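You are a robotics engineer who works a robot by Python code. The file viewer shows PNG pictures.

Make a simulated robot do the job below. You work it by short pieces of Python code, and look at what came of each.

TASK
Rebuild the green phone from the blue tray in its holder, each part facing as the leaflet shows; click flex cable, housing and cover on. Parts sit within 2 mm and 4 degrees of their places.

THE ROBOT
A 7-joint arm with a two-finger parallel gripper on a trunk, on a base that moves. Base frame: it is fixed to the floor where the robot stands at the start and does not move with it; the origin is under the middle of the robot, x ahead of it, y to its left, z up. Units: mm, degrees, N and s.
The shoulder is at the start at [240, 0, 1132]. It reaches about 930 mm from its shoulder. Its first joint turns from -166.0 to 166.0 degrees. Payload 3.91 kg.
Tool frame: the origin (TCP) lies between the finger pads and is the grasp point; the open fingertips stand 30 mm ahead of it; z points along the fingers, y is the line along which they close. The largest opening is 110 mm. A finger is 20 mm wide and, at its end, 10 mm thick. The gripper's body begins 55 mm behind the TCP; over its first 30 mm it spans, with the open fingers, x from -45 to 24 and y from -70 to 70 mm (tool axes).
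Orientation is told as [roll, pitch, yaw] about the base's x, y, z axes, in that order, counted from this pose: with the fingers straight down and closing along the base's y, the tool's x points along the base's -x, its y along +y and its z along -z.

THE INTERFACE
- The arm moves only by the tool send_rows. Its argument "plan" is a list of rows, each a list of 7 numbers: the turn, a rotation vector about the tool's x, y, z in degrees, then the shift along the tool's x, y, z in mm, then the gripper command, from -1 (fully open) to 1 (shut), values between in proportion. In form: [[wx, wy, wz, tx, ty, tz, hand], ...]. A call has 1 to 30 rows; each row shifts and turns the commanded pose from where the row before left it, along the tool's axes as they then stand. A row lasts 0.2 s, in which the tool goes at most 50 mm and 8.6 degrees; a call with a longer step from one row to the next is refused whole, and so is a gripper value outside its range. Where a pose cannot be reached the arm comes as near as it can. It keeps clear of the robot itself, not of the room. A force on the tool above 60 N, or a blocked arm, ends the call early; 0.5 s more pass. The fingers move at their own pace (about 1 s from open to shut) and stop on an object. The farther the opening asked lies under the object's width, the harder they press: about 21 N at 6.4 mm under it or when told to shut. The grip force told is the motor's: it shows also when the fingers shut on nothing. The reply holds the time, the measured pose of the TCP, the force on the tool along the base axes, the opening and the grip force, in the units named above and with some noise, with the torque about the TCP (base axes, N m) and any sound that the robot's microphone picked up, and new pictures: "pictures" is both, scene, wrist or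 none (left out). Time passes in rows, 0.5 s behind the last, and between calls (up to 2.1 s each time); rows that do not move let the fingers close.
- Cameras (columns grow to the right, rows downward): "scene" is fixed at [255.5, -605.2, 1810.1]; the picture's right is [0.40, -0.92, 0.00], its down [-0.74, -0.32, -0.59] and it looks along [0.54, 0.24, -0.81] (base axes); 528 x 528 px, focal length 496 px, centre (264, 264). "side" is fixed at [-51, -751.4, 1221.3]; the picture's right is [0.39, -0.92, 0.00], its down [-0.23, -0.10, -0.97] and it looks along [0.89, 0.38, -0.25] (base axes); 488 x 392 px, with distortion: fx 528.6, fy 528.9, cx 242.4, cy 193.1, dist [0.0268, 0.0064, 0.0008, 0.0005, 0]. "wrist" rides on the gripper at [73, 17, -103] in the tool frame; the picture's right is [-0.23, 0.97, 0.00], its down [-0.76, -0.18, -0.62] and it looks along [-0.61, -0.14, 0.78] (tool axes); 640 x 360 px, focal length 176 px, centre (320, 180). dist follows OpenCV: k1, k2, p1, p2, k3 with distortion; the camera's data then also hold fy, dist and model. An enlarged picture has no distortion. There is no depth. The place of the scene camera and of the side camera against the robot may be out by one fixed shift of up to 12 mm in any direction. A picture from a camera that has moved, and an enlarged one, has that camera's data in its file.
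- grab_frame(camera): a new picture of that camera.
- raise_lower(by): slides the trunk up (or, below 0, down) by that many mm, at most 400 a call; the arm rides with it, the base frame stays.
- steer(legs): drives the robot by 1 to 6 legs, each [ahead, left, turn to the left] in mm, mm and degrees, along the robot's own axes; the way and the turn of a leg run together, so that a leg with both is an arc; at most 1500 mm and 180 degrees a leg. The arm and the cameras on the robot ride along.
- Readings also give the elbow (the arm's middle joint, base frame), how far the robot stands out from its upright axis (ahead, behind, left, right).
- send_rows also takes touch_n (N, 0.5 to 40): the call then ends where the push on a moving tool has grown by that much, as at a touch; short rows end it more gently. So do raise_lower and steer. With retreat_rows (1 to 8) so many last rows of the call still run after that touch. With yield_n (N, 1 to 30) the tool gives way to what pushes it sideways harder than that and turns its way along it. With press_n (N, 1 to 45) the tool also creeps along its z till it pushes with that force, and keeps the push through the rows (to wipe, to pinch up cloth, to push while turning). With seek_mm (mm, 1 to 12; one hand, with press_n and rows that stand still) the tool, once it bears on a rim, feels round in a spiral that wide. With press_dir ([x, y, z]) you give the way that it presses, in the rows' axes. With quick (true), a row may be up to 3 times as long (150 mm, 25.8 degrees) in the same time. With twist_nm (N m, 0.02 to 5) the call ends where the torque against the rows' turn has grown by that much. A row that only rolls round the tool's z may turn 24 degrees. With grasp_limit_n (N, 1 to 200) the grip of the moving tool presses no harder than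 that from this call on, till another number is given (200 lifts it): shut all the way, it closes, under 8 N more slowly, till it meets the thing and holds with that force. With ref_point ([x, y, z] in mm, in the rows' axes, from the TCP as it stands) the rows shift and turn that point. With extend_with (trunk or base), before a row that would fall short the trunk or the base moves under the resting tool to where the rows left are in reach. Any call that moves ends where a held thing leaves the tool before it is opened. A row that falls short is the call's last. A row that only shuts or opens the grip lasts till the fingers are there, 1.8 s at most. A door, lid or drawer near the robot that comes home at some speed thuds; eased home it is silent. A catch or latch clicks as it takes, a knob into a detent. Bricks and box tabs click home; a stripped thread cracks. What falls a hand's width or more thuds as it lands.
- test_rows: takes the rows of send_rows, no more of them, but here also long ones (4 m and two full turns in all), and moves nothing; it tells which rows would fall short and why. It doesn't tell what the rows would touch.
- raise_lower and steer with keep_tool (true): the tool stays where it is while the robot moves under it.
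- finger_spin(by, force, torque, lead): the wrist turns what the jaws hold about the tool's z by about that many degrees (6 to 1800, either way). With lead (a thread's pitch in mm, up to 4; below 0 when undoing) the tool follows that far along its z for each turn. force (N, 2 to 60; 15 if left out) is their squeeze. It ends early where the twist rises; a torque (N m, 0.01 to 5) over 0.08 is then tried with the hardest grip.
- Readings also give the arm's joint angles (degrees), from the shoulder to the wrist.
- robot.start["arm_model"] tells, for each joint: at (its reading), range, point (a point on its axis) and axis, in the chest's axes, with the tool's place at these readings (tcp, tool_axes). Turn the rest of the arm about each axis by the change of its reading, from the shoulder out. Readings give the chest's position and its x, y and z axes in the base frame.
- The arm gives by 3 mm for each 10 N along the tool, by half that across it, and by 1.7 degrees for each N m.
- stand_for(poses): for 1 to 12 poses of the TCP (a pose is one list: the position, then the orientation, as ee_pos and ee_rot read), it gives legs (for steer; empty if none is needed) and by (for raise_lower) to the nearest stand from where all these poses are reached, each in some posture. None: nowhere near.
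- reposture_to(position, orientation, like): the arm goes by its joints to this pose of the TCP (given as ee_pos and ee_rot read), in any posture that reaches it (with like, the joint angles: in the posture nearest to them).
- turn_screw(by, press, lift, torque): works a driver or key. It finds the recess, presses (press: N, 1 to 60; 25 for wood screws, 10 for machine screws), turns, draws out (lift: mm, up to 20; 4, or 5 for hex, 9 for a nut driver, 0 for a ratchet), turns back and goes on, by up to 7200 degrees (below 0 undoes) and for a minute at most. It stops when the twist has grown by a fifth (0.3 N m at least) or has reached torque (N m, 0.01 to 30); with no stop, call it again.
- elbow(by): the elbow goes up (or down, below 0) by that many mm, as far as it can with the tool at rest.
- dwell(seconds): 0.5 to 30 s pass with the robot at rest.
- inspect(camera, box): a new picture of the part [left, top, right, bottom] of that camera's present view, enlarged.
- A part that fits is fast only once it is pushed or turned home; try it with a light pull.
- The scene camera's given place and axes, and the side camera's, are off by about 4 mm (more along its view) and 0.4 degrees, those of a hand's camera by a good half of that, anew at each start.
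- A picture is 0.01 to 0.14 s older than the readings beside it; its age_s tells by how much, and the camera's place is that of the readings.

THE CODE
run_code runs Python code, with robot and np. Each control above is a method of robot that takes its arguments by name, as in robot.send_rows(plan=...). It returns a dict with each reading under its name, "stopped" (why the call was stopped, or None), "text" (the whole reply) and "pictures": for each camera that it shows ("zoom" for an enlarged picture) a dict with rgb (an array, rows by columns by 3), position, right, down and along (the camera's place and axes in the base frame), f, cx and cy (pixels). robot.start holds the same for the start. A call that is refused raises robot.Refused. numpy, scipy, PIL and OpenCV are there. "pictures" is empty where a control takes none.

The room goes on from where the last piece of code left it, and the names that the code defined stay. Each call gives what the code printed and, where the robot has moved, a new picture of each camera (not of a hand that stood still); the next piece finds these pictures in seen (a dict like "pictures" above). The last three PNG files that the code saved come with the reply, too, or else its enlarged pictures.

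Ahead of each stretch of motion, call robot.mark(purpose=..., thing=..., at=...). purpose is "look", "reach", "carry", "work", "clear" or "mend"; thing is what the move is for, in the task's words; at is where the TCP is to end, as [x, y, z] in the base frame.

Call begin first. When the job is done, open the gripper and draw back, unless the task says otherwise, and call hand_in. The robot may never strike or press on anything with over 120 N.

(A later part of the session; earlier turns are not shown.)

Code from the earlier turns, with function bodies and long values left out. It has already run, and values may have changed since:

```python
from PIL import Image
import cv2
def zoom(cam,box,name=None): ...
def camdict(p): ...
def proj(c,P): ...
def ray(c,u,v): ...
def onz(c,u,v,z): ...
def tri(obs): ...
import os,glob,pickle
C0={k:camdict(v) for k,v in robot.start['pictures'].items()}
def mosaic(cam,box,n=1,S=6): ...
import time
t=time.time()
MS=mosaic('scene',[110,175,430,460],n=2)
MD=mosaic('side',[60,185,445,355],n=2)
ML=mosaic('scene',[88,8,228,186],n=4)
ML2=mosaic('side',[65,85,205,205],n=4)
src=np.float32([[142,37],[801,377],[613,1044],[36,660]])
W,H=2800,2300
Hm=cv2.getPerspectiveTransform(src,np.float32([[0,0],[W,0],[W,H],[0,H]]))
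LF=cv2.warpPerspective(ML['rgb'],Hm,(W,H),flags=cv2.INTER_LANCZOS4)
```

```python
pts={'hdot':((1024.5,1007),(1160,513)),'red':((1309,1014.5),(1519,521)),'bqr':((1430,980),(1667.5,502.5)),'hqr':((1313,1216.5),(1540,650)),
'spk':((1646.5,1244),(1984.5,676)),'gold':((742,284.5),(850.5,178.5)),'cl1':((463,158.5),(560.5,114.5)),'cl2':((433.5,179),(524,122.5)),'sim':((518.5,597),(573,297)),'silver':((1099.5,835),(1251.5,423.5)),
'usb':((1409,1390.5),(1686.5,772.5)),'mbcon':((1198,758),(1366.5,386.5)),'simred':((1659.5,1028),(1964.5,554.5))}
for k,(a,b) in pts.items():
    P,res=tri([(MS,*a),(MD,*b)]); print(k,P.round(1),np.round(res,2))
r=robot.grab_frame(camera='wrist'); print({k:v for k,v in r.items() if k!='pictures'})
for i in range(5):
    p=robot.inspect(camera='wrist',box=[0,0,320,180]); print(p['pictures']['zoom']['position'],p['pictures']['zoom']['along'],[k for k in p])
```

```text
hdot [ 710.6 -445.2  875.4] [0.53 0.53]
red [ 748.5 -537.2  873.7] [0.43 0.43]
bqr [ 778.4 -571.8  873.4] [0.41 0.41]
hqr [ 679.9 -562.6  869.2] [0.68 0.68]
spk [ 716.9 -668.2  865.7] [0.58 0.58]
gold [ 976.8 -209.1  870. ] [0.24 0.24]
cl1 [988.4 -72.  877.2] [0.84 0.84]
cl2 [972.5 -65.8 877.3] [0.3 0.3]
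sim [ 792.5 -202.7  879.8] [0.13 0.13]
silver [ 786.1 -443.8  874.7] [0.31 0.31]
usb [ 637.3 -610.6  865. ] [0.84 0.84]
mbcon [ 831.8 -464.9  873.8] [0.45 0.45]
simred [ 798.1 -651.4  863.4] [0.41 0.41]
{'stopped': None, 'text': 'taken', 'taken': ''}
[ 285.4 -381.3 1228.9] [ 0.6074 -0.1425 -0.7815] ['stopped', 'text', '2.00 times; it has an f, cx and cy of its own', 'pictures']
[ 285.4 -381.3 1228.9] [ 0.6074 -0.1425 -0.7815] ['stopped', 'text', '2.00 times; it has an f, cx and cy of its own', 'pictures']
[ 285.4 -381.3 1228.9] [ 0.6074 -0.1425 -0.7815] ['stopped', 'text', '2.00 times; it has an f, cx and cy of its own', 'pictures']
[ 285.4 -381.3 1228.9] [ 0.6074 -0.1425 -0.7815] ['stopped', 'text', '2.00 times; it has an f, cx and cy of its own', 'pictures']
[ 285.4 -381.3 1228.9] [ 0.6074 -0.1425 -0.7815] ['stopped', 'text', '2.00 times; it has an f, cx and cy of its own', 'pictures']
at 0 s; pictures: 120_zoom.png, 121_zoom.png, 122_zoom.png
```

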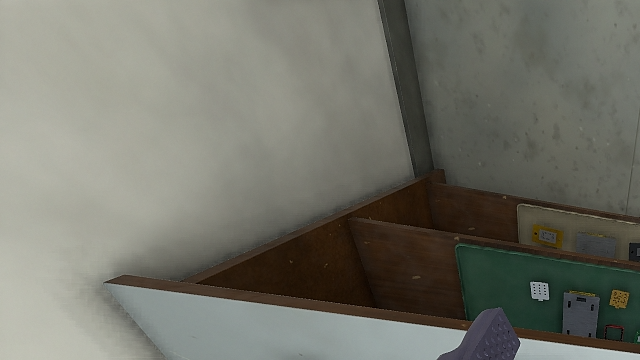

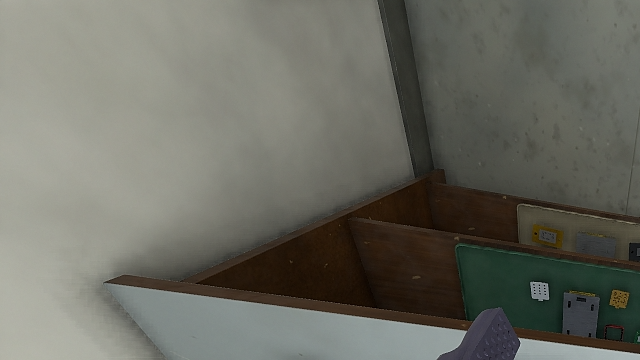

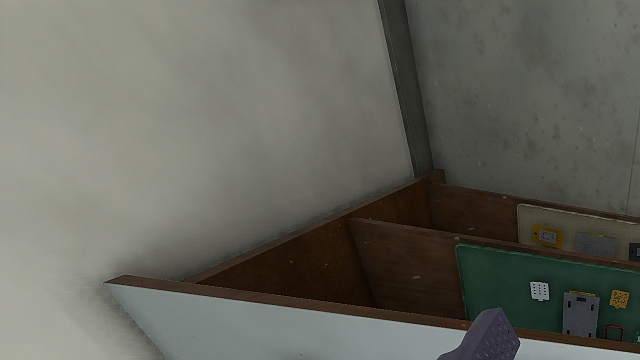

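```python
def ortho(c,cen,z,half,res=0.1,ang=0,grid=10,interp=cv2.INTER_CUBIC,label=True):
    # picture up = local +x, left = local +y
    hx,hy=half if hasattr(half,'__len__') else (half,half)
    nx,ny=int(2*hx/res),int(2*hy/res)
    a=hx-(np.arange(nx)+.5)*res; b=hy-(np.arange(ny)+.5)*res
    A,B=np.meshgrid(a,b,indexing='ij'); ca,sa=np.cos(np.radians(ang)),np.sin(np.radians(ang))
    P=np.stack([cen[0]+A*ca-B*sa,cen[1]+A*sa+B*ca,np.full_like(A,z)],-1)
    uv=(proj(c,P)-0.5).astype(np.float32)
    im=cv2.remap(c['rgb'],uv[...,0],uv[...,1],interp).copy()
    if grid:
        ox,oy=(cen[0],cen[1]) if ang==0 else (0,0)
        for gx in np.arange(np.ceil((ox-hx)/grid)*grid,ox+hx,grid):
            r=int(round((hx-(gx-ox))/res)); cv2.line(im,(0,r),(8,r),(255,255,0),1); cv2.putText(im,'%g'%gx,(10,r+4),0,0.4,(255,255,0),1)
            for gy in np.arange(np.ceil((oy-hy)/grid)*grid,oy+hy,grid):
                q=int(round((hy-(gy-oy))/res)); cv2.drawMarker(im,(q,r),(255,0,255),0,5,1)
        for gy in np.arange(np.ceil((oy-hy)/grid)*grid,oy+hy,grid):
            q=int(round((hy-(gy-oy))/res)); cv2.line(im,(q,0),(q,8),(255,255,0),1); cv2.putText(im,'%g'%gy,(q-15,22),0,0.4,(255,255,0),1)
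    return im
def save(im,n): Image.fromarray(im).save(n)
def crop(c,box,s=3,gam=1.0):
    l,t,r,b=box; im=cv2.resize(c['rgb'][t:b,l:r],None,fx=s,fy=s,interpolation=cv2.INTER_CUBIC)
    return (255*(im/255.)**gam).astype(np.uint8)
save(ortho(MS,(800,-360),873,(280,420),0.5,grid=50),'a.png')
save(crop(MD,(940,430,1620,790),2.5,0.7),'b.png')
save(crop(MD,(200,80,1030,400),2.2,0.7),'c.png')
```

```text
at 0 s; pictures: a.png, b.png, c.png
```

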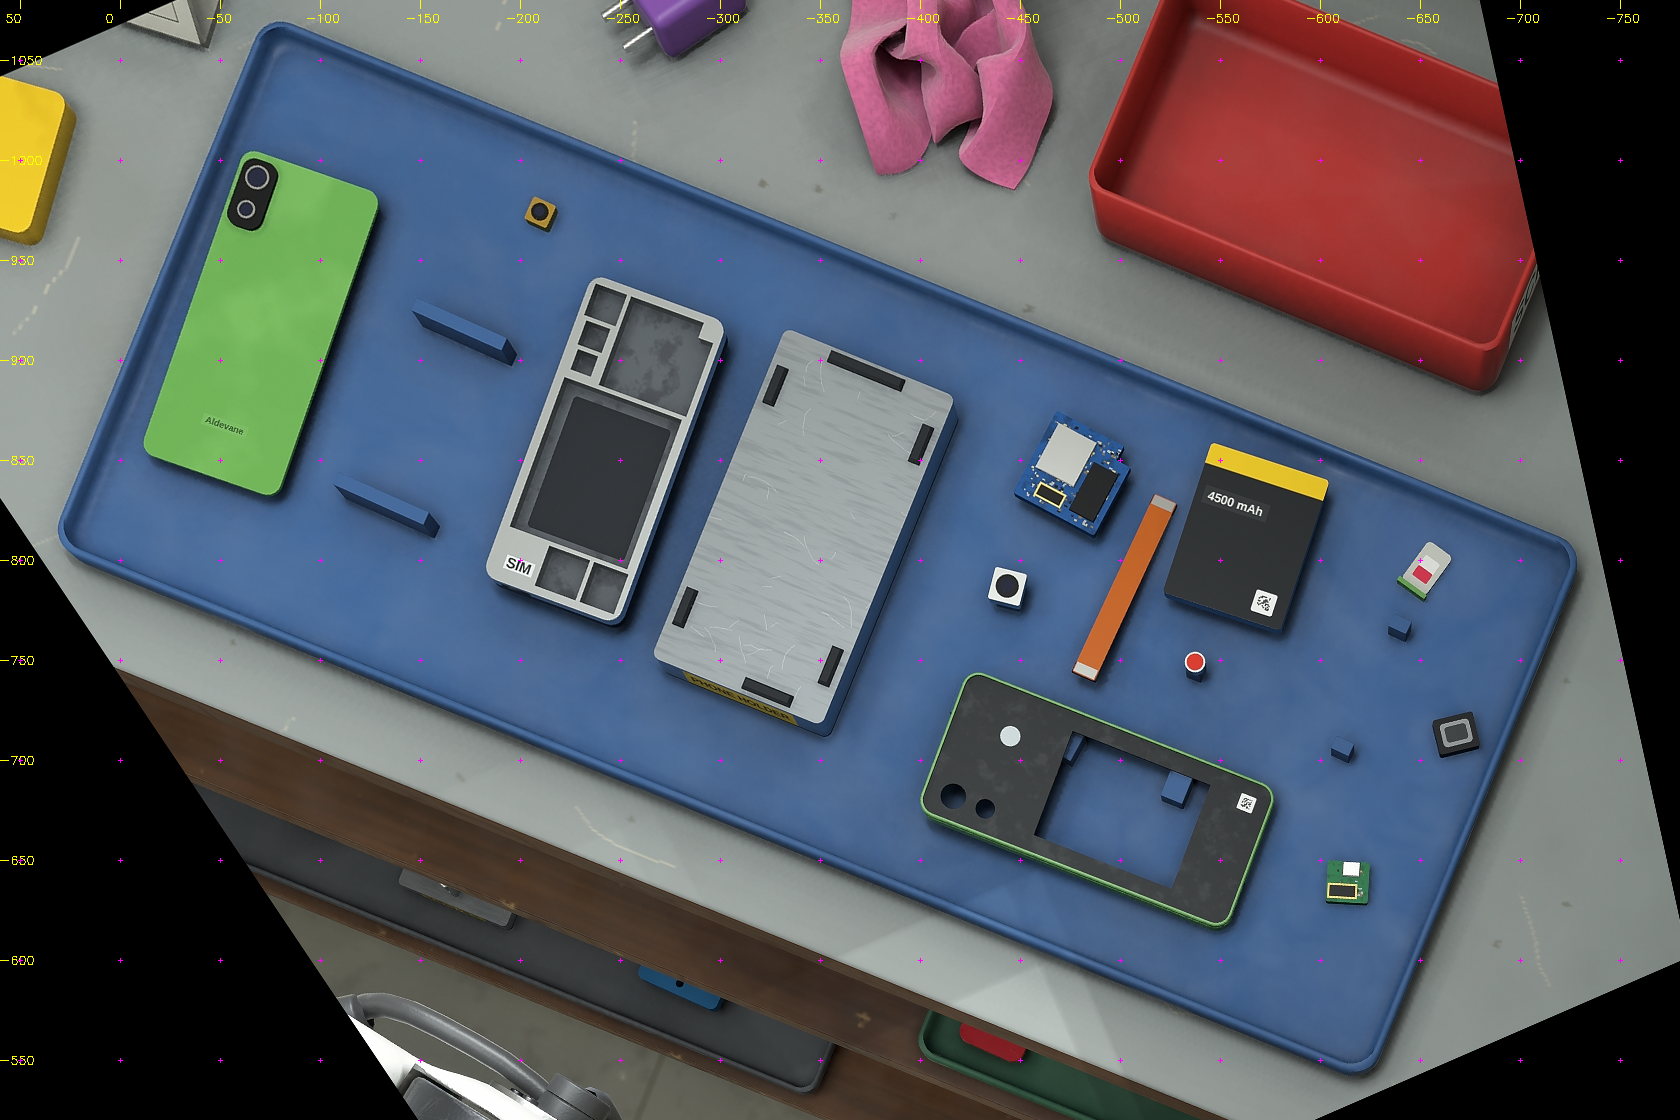

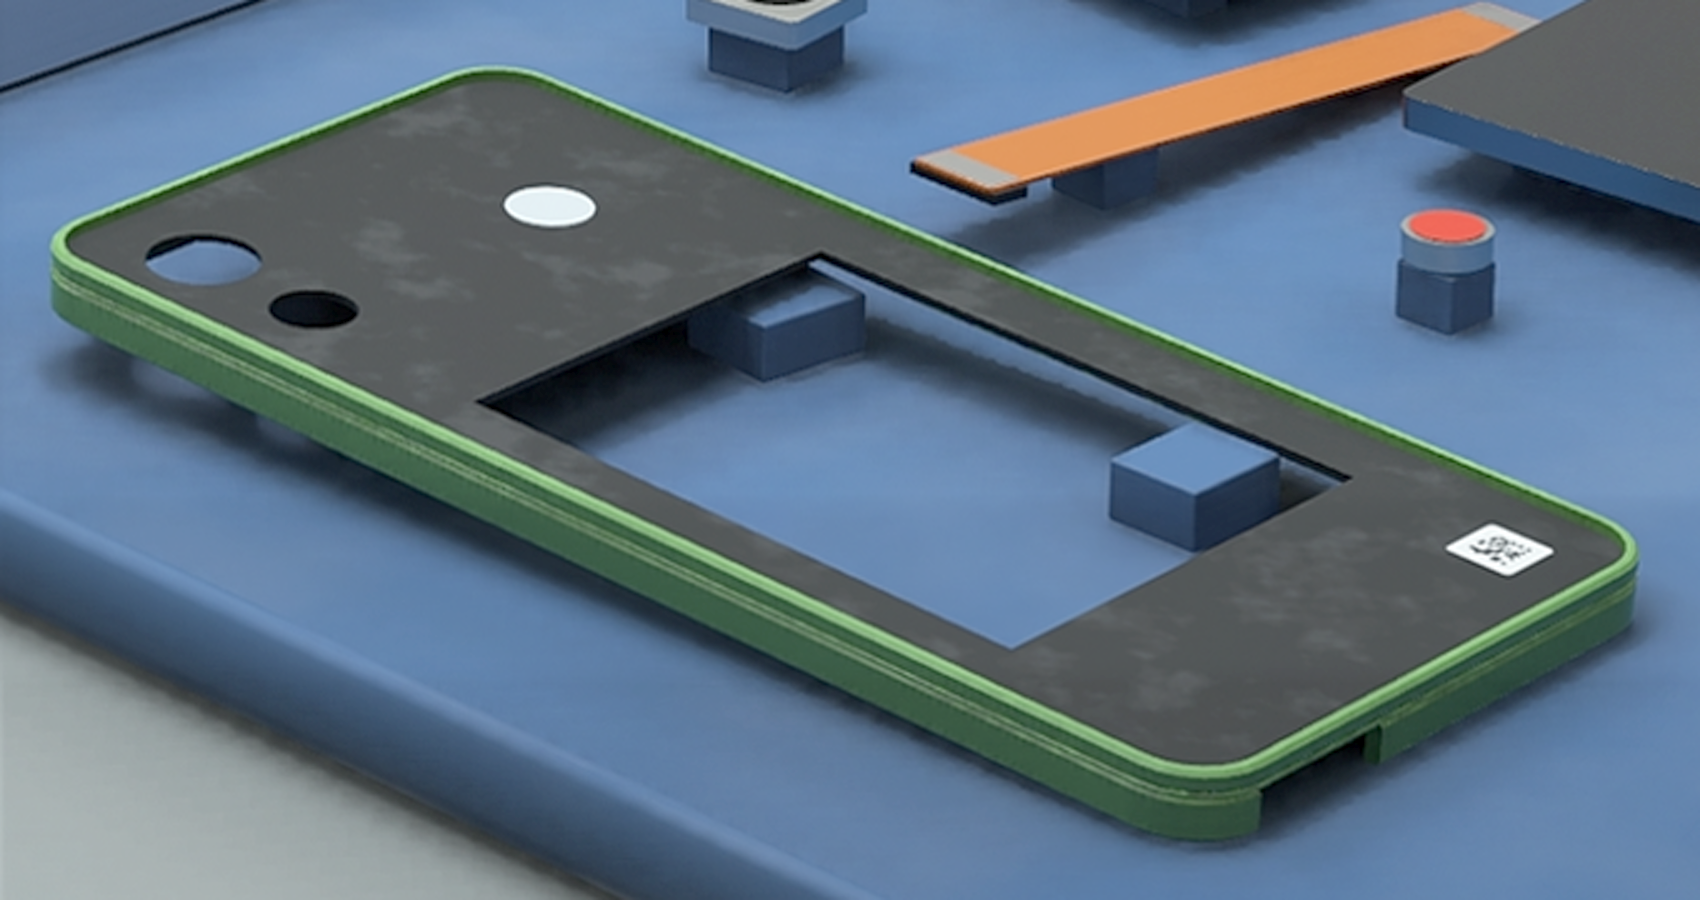

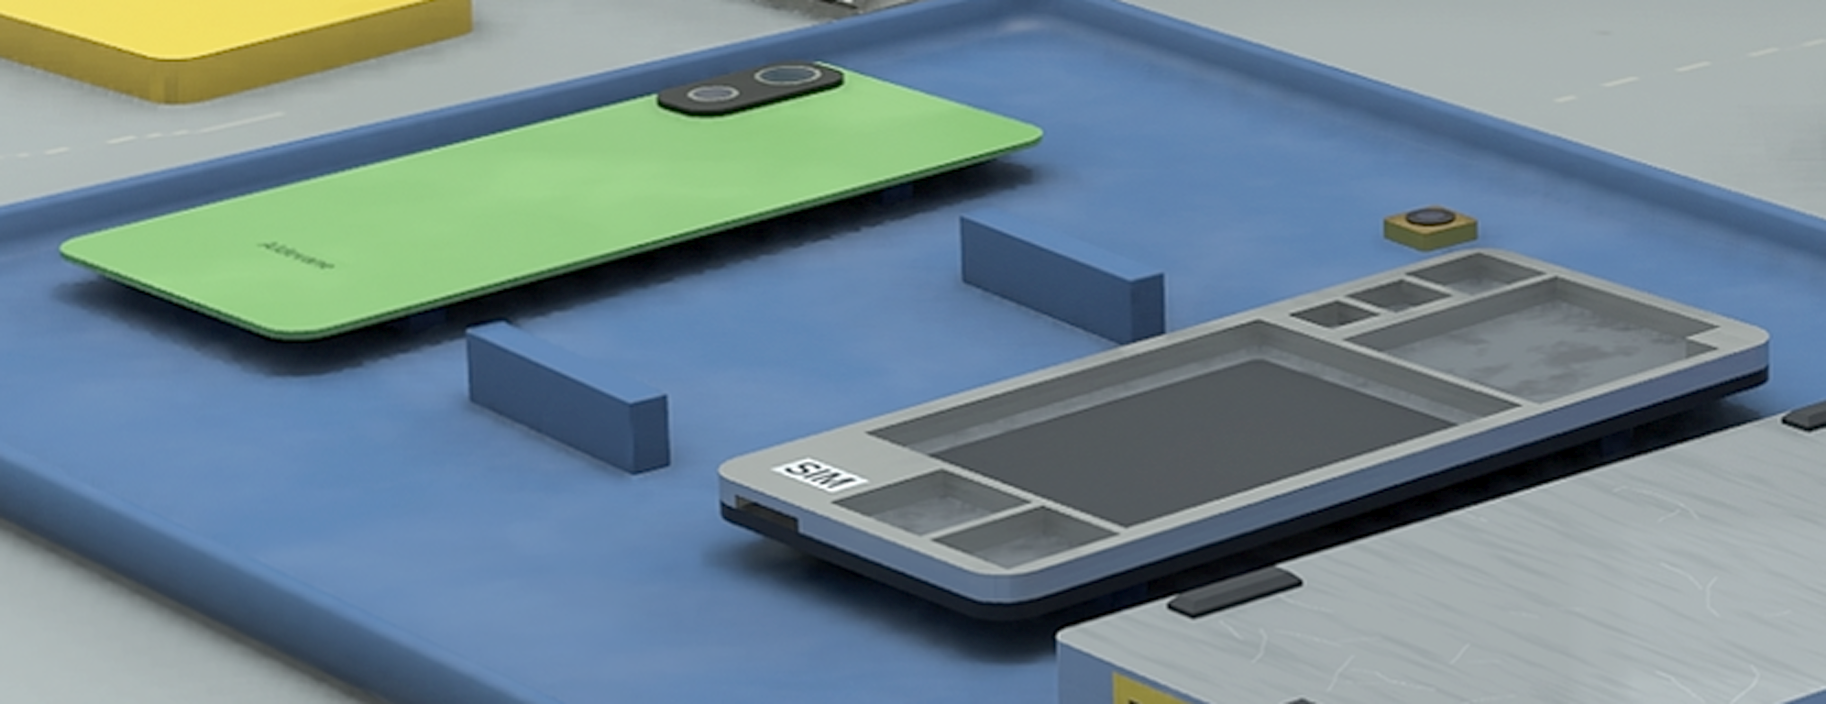

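```python
from scipy.spatial.transform import Rotation as Rot
from scipy.optimize import least_squares
R0=np.diag([-1.,1,-1])
def Rof(rpy): return Rot.from_euler('xyz',rpy,degrees=True).as_matrix()@R0
def rpyof(R): return Rot.from_matrix(R@R0.T).as_euler('xyz',degrees=True)
poses=[[815,-340,910,0,0,-22],[920,-70,900,0,0,-18],[977,-209,895,0,0,-22],[798,-651,892,0,0,-35],[717,-668,893,0,0,-75],[637,-610,893,0,0,-90],[680,-490,897,0,0,68],[735,-290,910,0,0,-22],[760,-320,910,0,0,68]]
print(robot.stand_for(poses=poses)['text'])
AM=robot.start['arm_model']
def fk(q,chest=np.zeros(3),Rc=np.eye(3)):
    R=np.eye(3);t=np.zeros(3);ps=[]
    for i in range(7):
        a=np.array(AM['axis'][i]);a/=np.linalg.norm(a);p=np.array(AM['point'][i])
        ps.append(chest+Rc@(R@p+t))
        Ri=Rot.from_rotvec(a*np.radians(q[i]-AM['at'][i])).as_matrix()
        t=t+R@(p-Ri@p);R=R@Ri
    return chest+Rc@(R@np.array(AM['tcp'])+t),Rc@R@np.array(AM['tool_axes']).T,ps
rng=np.array(AM['range'])
def ik(p,R,q0,chest,Rc):
    def f(q):
        pp,RR,_=fk(q,chest,Rc)
        return np.r_[pp-p,300*Rot.from_matrix(RR@R.T).as_rotvec(),0.02*(q-q0)]
    s=least_squares(f,np.clip(q0,rng[:,0]+3.1,rng[:,1]-3.1),bounds=(rng[:,0]+3,rng[:,1]-3)); return s.x,np.linalg.norm(s.fun[:6])
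for bx,by,h in ((130,-150,0),(150,-60,-22)):
    Rc=Rot.from_euler('z',h,degrees=True).as_matrix();ch=np.array([bx,by,0])+Rc@[140,0,1131.2]
    print(bx,by,h,'shoulder',(ch+Rc@[100,0,0]).round())
    for P in poses+[[637,-610,893,0,0,180],[637,-610,893,0,0,90],[760,-320,910,0,0,-112]]:
        q,e=ik(np.array(P[:3]),Rof(P[3:]),np.array(AM['at']),ch,Rc); print(P,q.round(),round(e,1),fk(q,ch,Rc)[2][3].round())
```

```text
legs: [[225.0, -225.0, 0.0]]
by: 0.0
130 -150 0 shoulder [ 370. -150. 1131.]
[815, -340, 910, 0, 0, -22] [-28. 105. 104. 107.  79.  72. 127.] 0.0 [ 694.  -15. 1217.]
[920, -70, 900, 0, 0, -18] [-51. 102. 106.  91.  78.  74. 162.] 0.0 [ 617.  106. 1196.]
[977, -209, 895, 0, 0, -22] [-31.  98. 106.  76.  78.  77. 159.] 0.0 [ 694.    4. 1175.]
[798, -651, 892, 0, 0, -35] [ 21.  95. 105.  60.  78.  80. 136.] 0.0 [ 694. -309. 1153.]
[717, -668, 893, 0, 0, -75] [ 21.  96. 104.  72.  80.  79. 163.] 0.0 [ 692. -313. 1161.]
[637, -610, 893, 0, 0, -90] [ 13.  99. 104.  96.  82.  76. 163.] 0.0 [ 709. -266. 1182.]
[680, -490, 897, 0, 0, 68] [ -4. 111. 110. 112.  76.  64.  11.] 0.0 [ 711. -162. 1251.]
[735, -290, 910, 0, 0, -22] [-39. 109. 103. 126.  81.  69. 119.] 0.0 [ 657.   40. 1242.]
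[760, -320, 910, 0, 0, 68] [-31. 115. 109. 119.  75.  62.  32.] 0.0 [ 670.   -8. 1274.]
[637, -610, 893, 0, 0, 180] [ 25. 121. 129.  96.  56.  53. -98.] 0.0 [ 650. -308. 1297.]
[637, -610, 893, 0, 0, 90] [ 16. 109. 113.  96.  72.  66. -15.] 0.0 [ 692. -279. 1233.]
[760, -320, 910, 0, 0, -112] [-23. 121. 120. 134. 104.  51. 169.] 114.6 [ 674.  -54. 1302.]
150 -60 -22 shoulder [ 373. -150. 1131.]
[815, -340, 910, 0, 0, -22] [-50. 107. 105. 108.  78.  71. 127.] 0.0 [ 695.  -17. 1227.]
[920, -70, 900, 0, 0, -18] [-73. 103. 107.  91.  76.  73. 162.] 0.0 [ 619.  105. 1204.]
[977, -209, 895, 0, 0, -22] [-53.  99. 107.  77.  76.  76. 159.] 0.0 [ 696.    4. 1180.]
[798, -651, 892, 0, 0, -35] [ -1.  96. 106.  60.  77.  79. 136.] 0.0 [ 696. -309. 1156.]
[717, -668, 893, 0, 0, -75] [ -0.  97. 105.  72.  79.  78. 163.] 0.0 [ 694. -313. 1164.]
[637, -610, 893, 0, 0, -90] [ -8. 100. 104.  97.  81.  75. 162.] 0.0 [ 710. -267. 1188.]
[680, -490, 897, 0, 0, 68] [-24. 115. 113. 112.  73.  60.  11.] 0.0 [ 706. -171. 1271.]
[735, -290, 910, 0, 0, -22] [-61. 111. 104. 126.  80.  66. 119.] 0.0 [ 658.   35. 1253.]
[760, -320, 910, 0, 0, 68] [-51. 119. 112. 120.  72.  58.  33.] 0.0 [ 667.  -21. 1297.]
[637, -610, 893, 0, 0, 180] [  1. 121. 144. 118. 147.  14. 169.] 183.0 [ 661. -297. 1292.]
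[637, -610, 893, 0, 0, 90] [ -4. 112. 117.  97.  69.  63. -14.] 0.0 [ 686. -286. 1251.]
[760, -320, 910, 0, 0, -112] [-45. 121. 119. 135. 104.  51. 169.] 113.5 [ 677.  -54. 1302.]
at 0 s; pictures: scene, wrist, side
```

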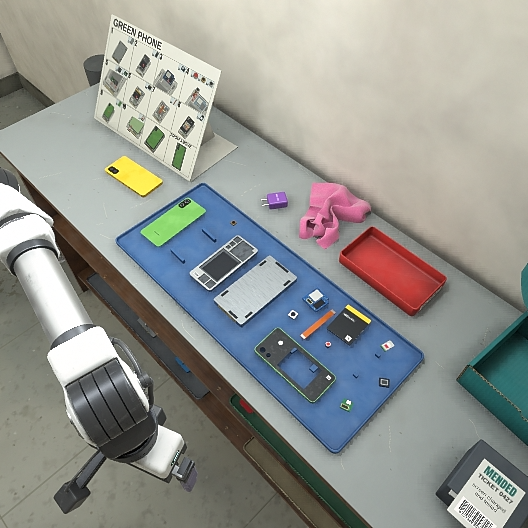

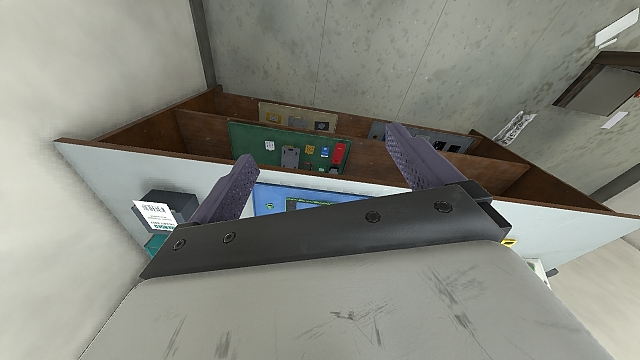

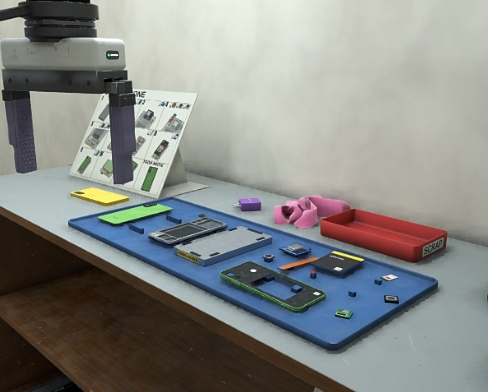

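```python
G0d=mosaic('side',[0,0,160,200],n=1)
G0s=mosaic('scene',[40,400,210,528],n=1)
W0=mosaic('wrist',[120,90,530,290],n=1)
save(G0d['rgb'],'a.png');save(G0s['rgb'],'b.png');save(cv2.resize(W0['rgb'],None,fx=.75,fy=.75,interpolation=cv2.INTER_AREA),'c.png')
```

```text
at 0 s; pictures: a.png, b.png, c.png
```

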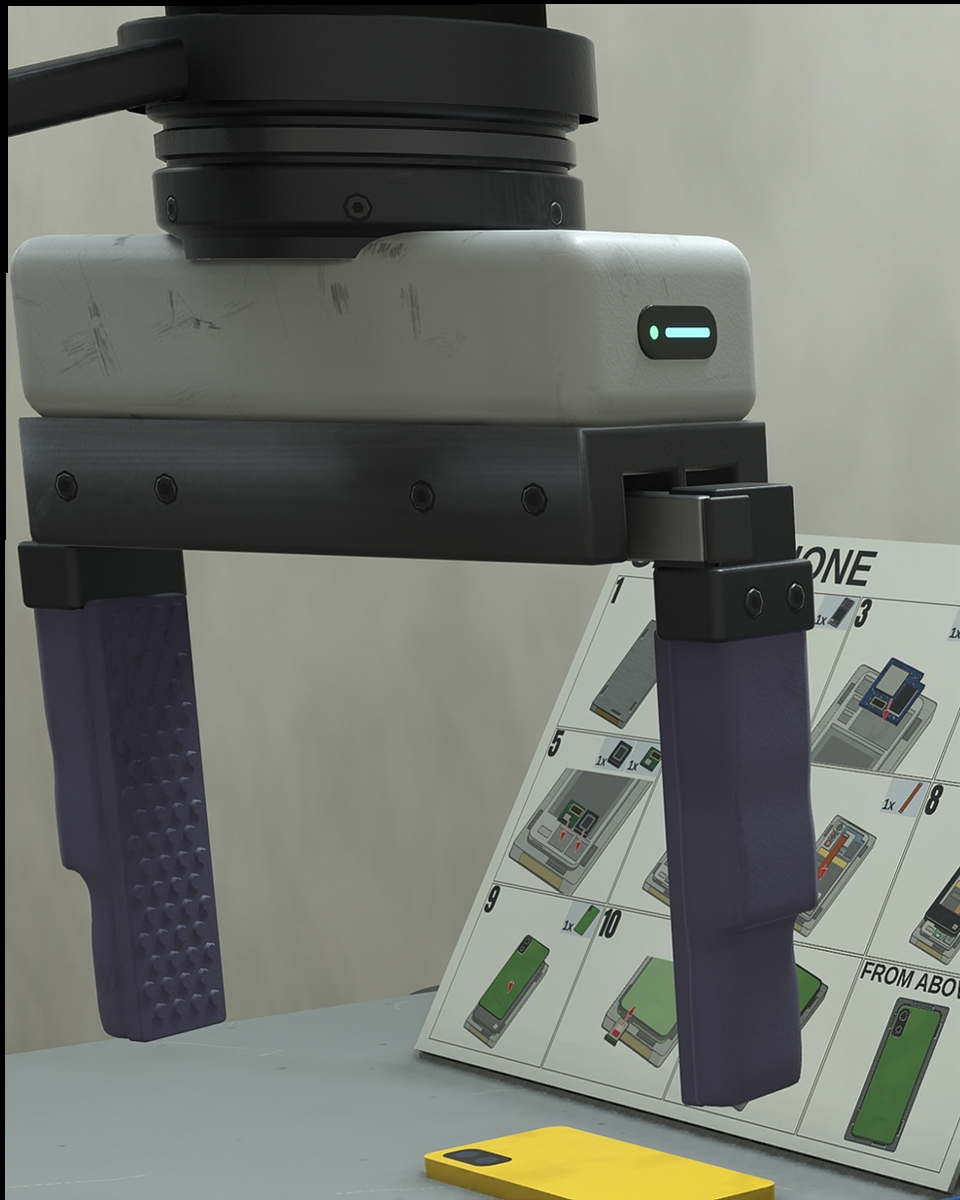

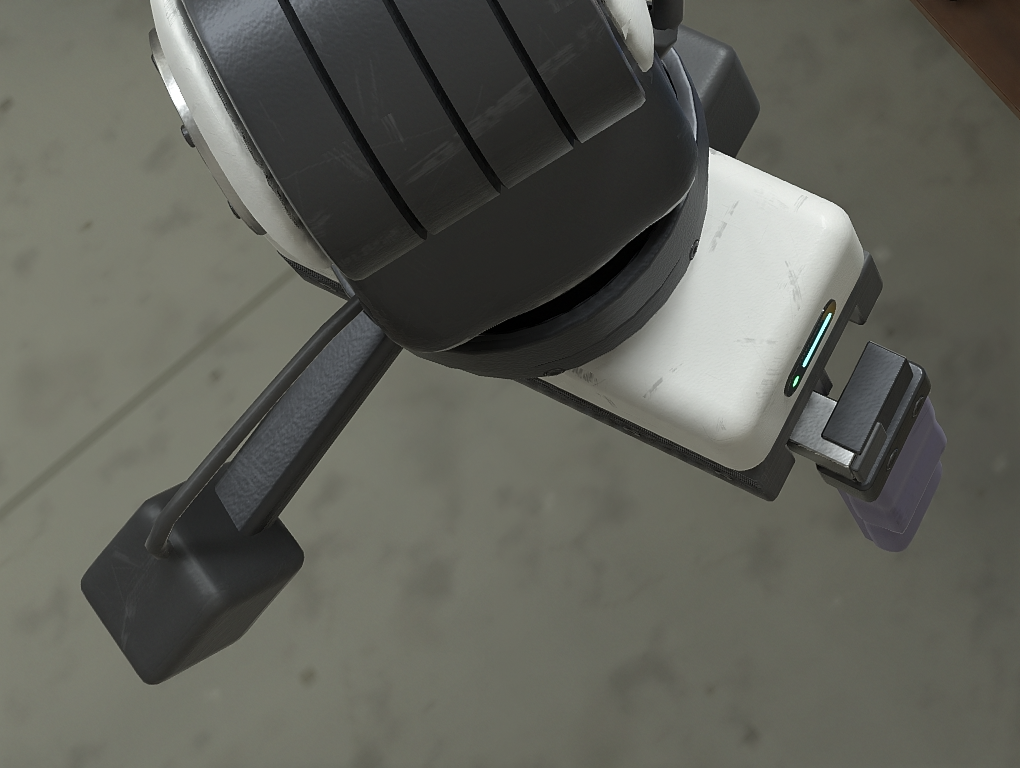

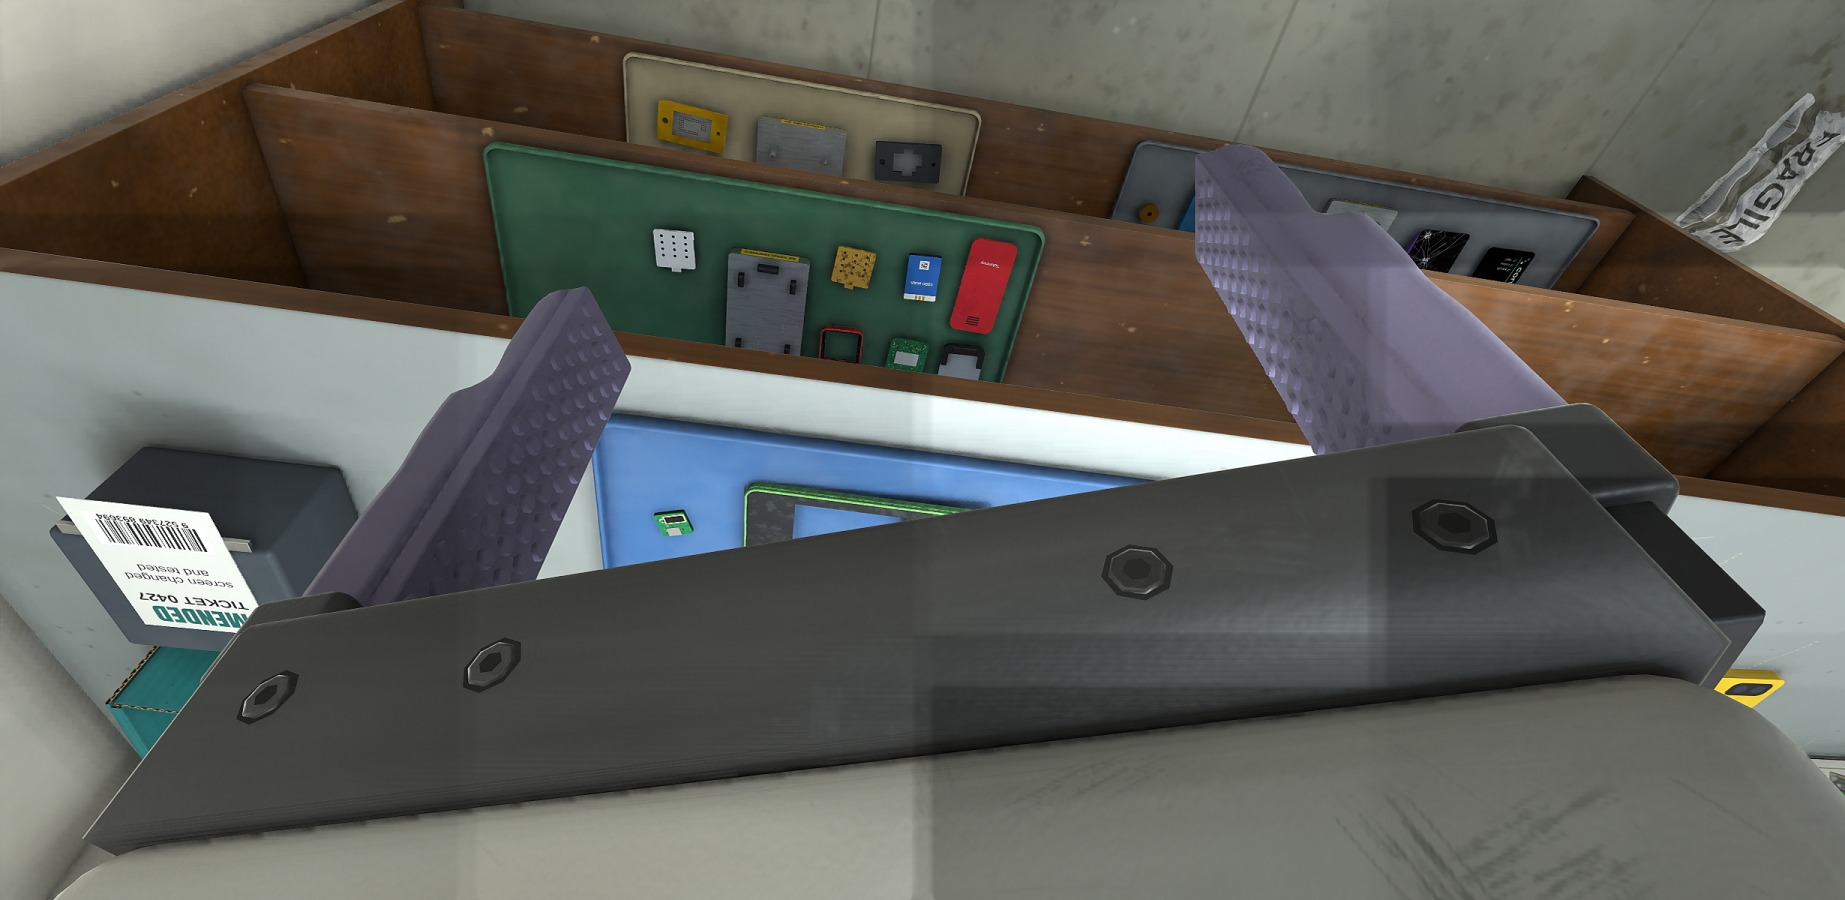

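```python
LOG=[]
def camR(c):
    M=np.stack([c['right'],c['down'],c['along']],1);U,_,V=np.linalg.svd(M);return U@V
def wcam(): return camdict(robot.grab_frame(camera='wrist')['pictures']['wrist'])
MNT_t=np.array([73.2,17.1,-103.3]); MNT_R=Rof([0,0,0]).T@camR(C0['wrist'])
def pose(c=None):
    c=c or wcam(); R=camR(c)@MNT_R.T
    return c['position']-R@MNT_t,R
def log(r,show=True):
    c=wcam();LOG.append(({k:v for k,v in r.items() if k!='pictures'},c));p,R=pose(c)
    if show: print('t',r['time'],'stop',r['stopped'],'| ee',r['ee_pos'],r['ee_rot'],'| cam',p.round(2),rpyof(R).round(2),'| F',r['ft_force'],'T',r['wrist_torque'],'open',r['opening'],r['gripper_force'],{k:v for k,v in r.items() if k not in robot.start})
    return r
LOG.append(({k:v for k,v in robot.start.items() if k!='pictures'},C0['wrist']))
def gcmd(w): return float(np.clip(1-2*w/110,-1,1))
GRIP=[-1.0]
def rows_from(p0,Rr0,ps,Rs,gs):
    rows=[];p,R=p0,Rr0
    for pn,Rn,g in zip(ps,Rs,gs):
        rows.append([*map(float,np.degrees(Rot.from_matrix(R.T@Rn).as_rotvec())),*map(float,R.T@(pn-p)),float(g)]);p,R=pn,Rn
    return rows
def path(p0,Ra,pts,rpy1,g1=None,vmax=42,wmax=7.5,nmin=3,rad=30,turn=(0,1),gspan=(0,0.8),yaw0=None):
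    W=[np.array(p0,float)]+[np.array(q,float) for q in pts];D=[W[0]]
    for i in range(1,len(W)-1):
        a,b,c=W[i-1:i+2];la,lc=np.linalg.norm(a-b),np.linalg.norm(c-b)
        A=b+(a-b)*min(rad/la,.5);Cc=b+(c-b)*min(rad/lc,.5)
        D+=[(1-t)**2*A+2*t*(1-t)*b+t*t*Cc for t in np.linspace(0,1,12)]
    D=np.array(D+[W[-1]]);s=np.r_[0,np.cumsum(np.linalg.norm(np.diff(D,axis=0),axis=1)+1e-9)]
    e0=rpyof(Ra)
    if yaw0 is not None: e0[2]=yaw0+(e0[2]-yaw0+180)%360-180
    e1=np.array(rpy1,float);g0=GRIP[0];g1=g0 if g1 is None else g1
    def ease(t,a=0.3):
        v=1/(1-a);t=np.clip(t,0,1)
        return np.where(t<a,v*t*t/(2*a),np.where(t>1-a,1-v*(1-t)**2/(2*a),v*(t-a/2)))
    for n in range(nmin,90):
        t=np.arange(1,n+1)/n;u=ease(t)
        ps=np.stack([np.interp(u*s[-1],s,D[:,k]) for k in range(3)],1)
        w=ease((t-turn[0])/(turn[1]-turn[0]),0.15)
        Rs=[Rof(e0+(e1-e0)*x) for x in w]
        gs=[g1 if x>gspan[0] else g0 for x in t]
        rows=rows_from(p0,Ra,ps,Rs,gs);A=np.array(rows)
        if np.linalg.norm(A[:,:3],axis=1).max()<=wmax and np.linalg.norm(A[:,3:6],axis=1).max()<=vmax: return rows
def send(rows,**k):
    for i in range(0,len(rows),30):
        r=robot.send_rows(plan=rows[i:i+30],**k);GRIP[0]=rows[i:i+30][-1][6];log(r)
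        if r['stopped']: break
    return r
def go(pts,rpy,w=None,test=False,kw={},**k):
    p,R=pose();rows=path(p,R,pts,rpy,None if w is None else gcmd(w),**k)
    if test: print(len(rows),robot.test_rows(plan=rows[:30])['text']);return
    return send(rows,**kw)
robot.mark(purpose='reach',thing='phone frame',at=[853,-243,965])
r=log(robot.steer(legs=[[140,-160,0]]));print(r['text'])
print(camdict(r['pictures']['scene']))
go([[853,-243,1010],[853,-243,965]],[0,0,-20],86,test=True)
```

```text
t 2.0 stop None | ee [498.2, -560.7, 1126.3] [0.0, 0.0, -0.1] | cam [ 497.6  -559.43 1126.77] [0.07 0.01 0.04] | F [-0.7, 0.4, 0.0] T [-0.01, 0.01, -0.02] open 109.9 0.0 {}
time: 2.0
ee_pos: [498.2, -560.7, 1126.3]
ee_rot: [0.0, 0.0, -0.1]
ft_force: [-0.7, 0.4, 0.0]
wrist_torque: [-0.01, 0.01, -0.02]
opening: 109.9
gripper_force: 0.0
joint angles: [8.8, 123.8, 80.0, 111.9, 55.2, 85.8, 57.6]
elbow: [665.2, -238.3, 1337.0]
trunk travel left (down, up): [-647.0, 36.0]
robot x, y, heading: [144.0, -162.7, -0.0]
stands out: [606.0, 340.0, 340.0, 469.0]
chest position: [279.5, -161.1, 1132.2]
chest axes: [[1.0, 0.0, 0.0003], [0.0, 1.0, -0.0004], [-0.0003, 0.0004, 1.0]]
{'position': array([ 255.5, -605.2, 1810.1]), 'right': array([ 0.3986, -0.9171,  0.    ]), 'down': array([-0.7393, -0.3213, -0.5917]), 'along': array([ 0.5427,  0.2358, -0.8061]), 'f': 495.5, 'cx': 264.0, 'cy': 264.0, 'age_s': 0.036}
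18 every row is in reach
at 2 s; pictures: scene, wrist, side
```

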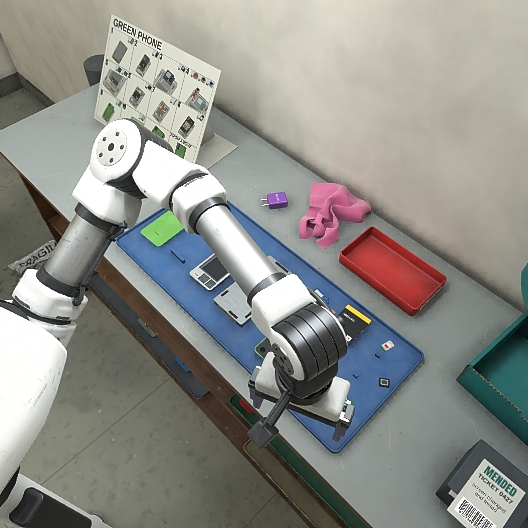

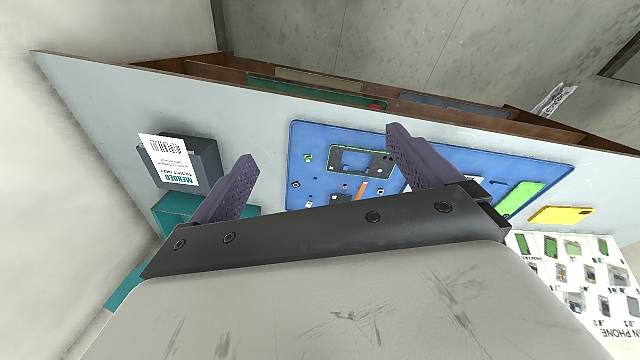

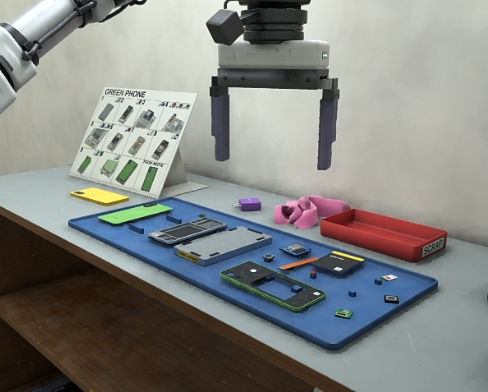

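```python
WV={}
WV['w1']=mosaic('wrist',[270,105,600,250],n=1)
ML3=mosaic('side',[65,85,205,205],n=2)
robot.mark(purpose='reach',thing='phone frame',at=[853,-243,965])
r=go([[853,-243,1010],[853,-243,965]],[0,0,-20],86)
WV['w2']=mosaic('wrist',[130,20,530,230],n=1)
save(cv2.resize(WV['w2']['rgb'],None,fx=.75,fy=.75,interpolation=cv2.INTER_AREA),'a.png')
print(r['joint angles'],r['elbow'],r['chest position'])
```

```text
t 6.2 stop None | ee [855.7, -245.6, 963.5] [-0.1, 0.1, -19.9] | cam [ 854.93 -244.49  963.57] [ -0.05   0.27 -19.87] | F [0.7, 0.6, 0.1] T [0.0, 0.03, -0.01] open 86.0 0.0 {"joints allow a turn about the tool's z of": [30.0, -310.0]}
[-43.6, 91.8, 86.0, 107.1, 86.9, 93.3, 136.2] [665.7, 60.7, 1147.6] [280.3, -162.4, 1132.7]
at 6 s; pictures: scene, wrist, side, a.png
```

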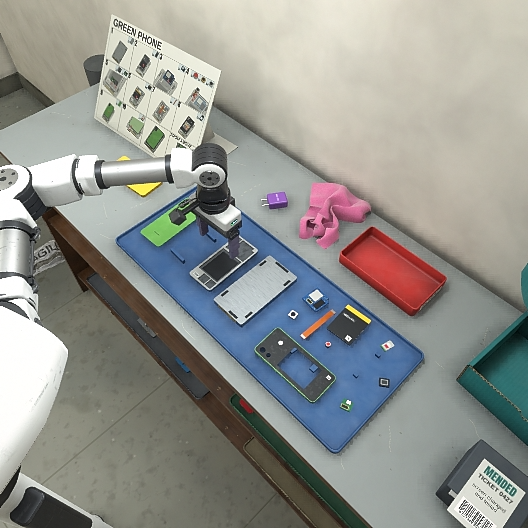

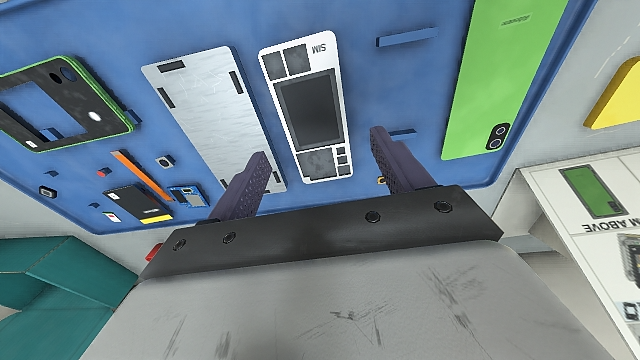

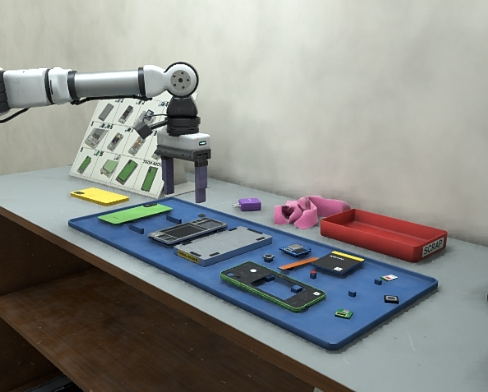

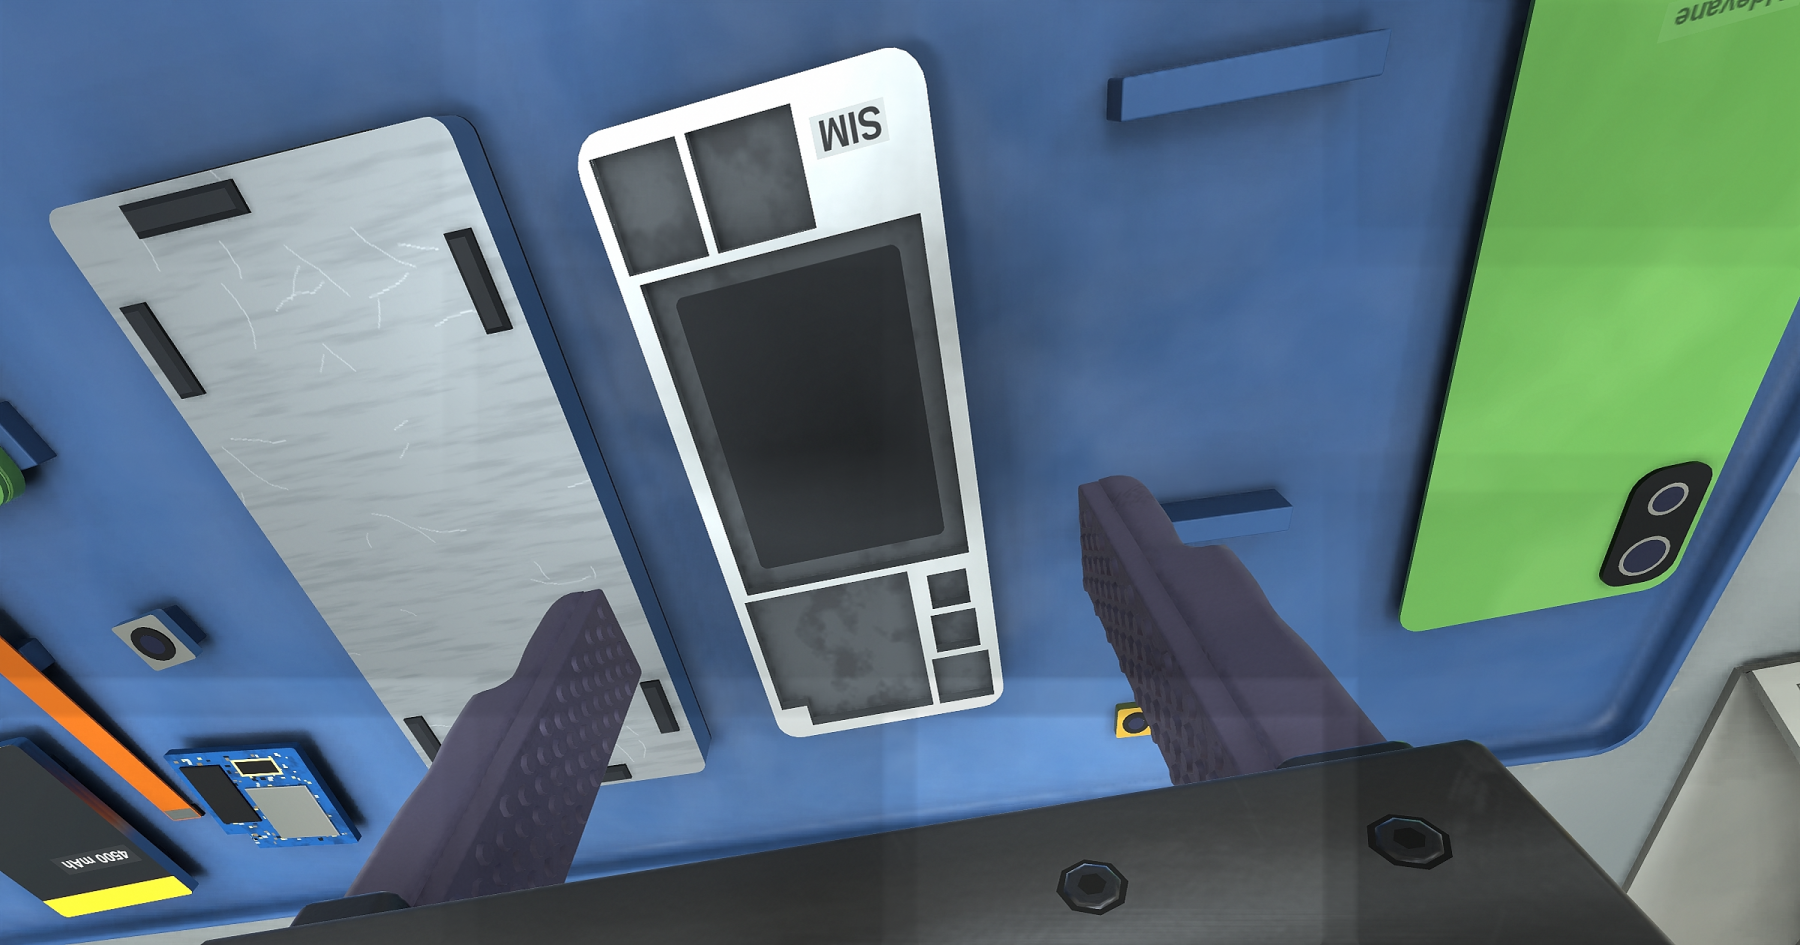

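```python
WV['w2']=mosaic('wrist',[0,0,640,260],n=1)
WV['w0']=W0
G2d=mosaic('side',[135,110,225,215],n=2)
save(ortho(WV['w2'],(800,-360),873,(280,420),0.5,grid=50),'a.png')
save(ortho(WV['w1'],(800,-360),873,(280,420),0.5,grid=50),'b.png')
save(cv2.resize(G2d['rgb'],None,fx=2,fy=2,interpolation=cv2.INTER_CUBIC),'c.png')
```

```text
at 6 s; pictures: a.png, b.png, c.png
```

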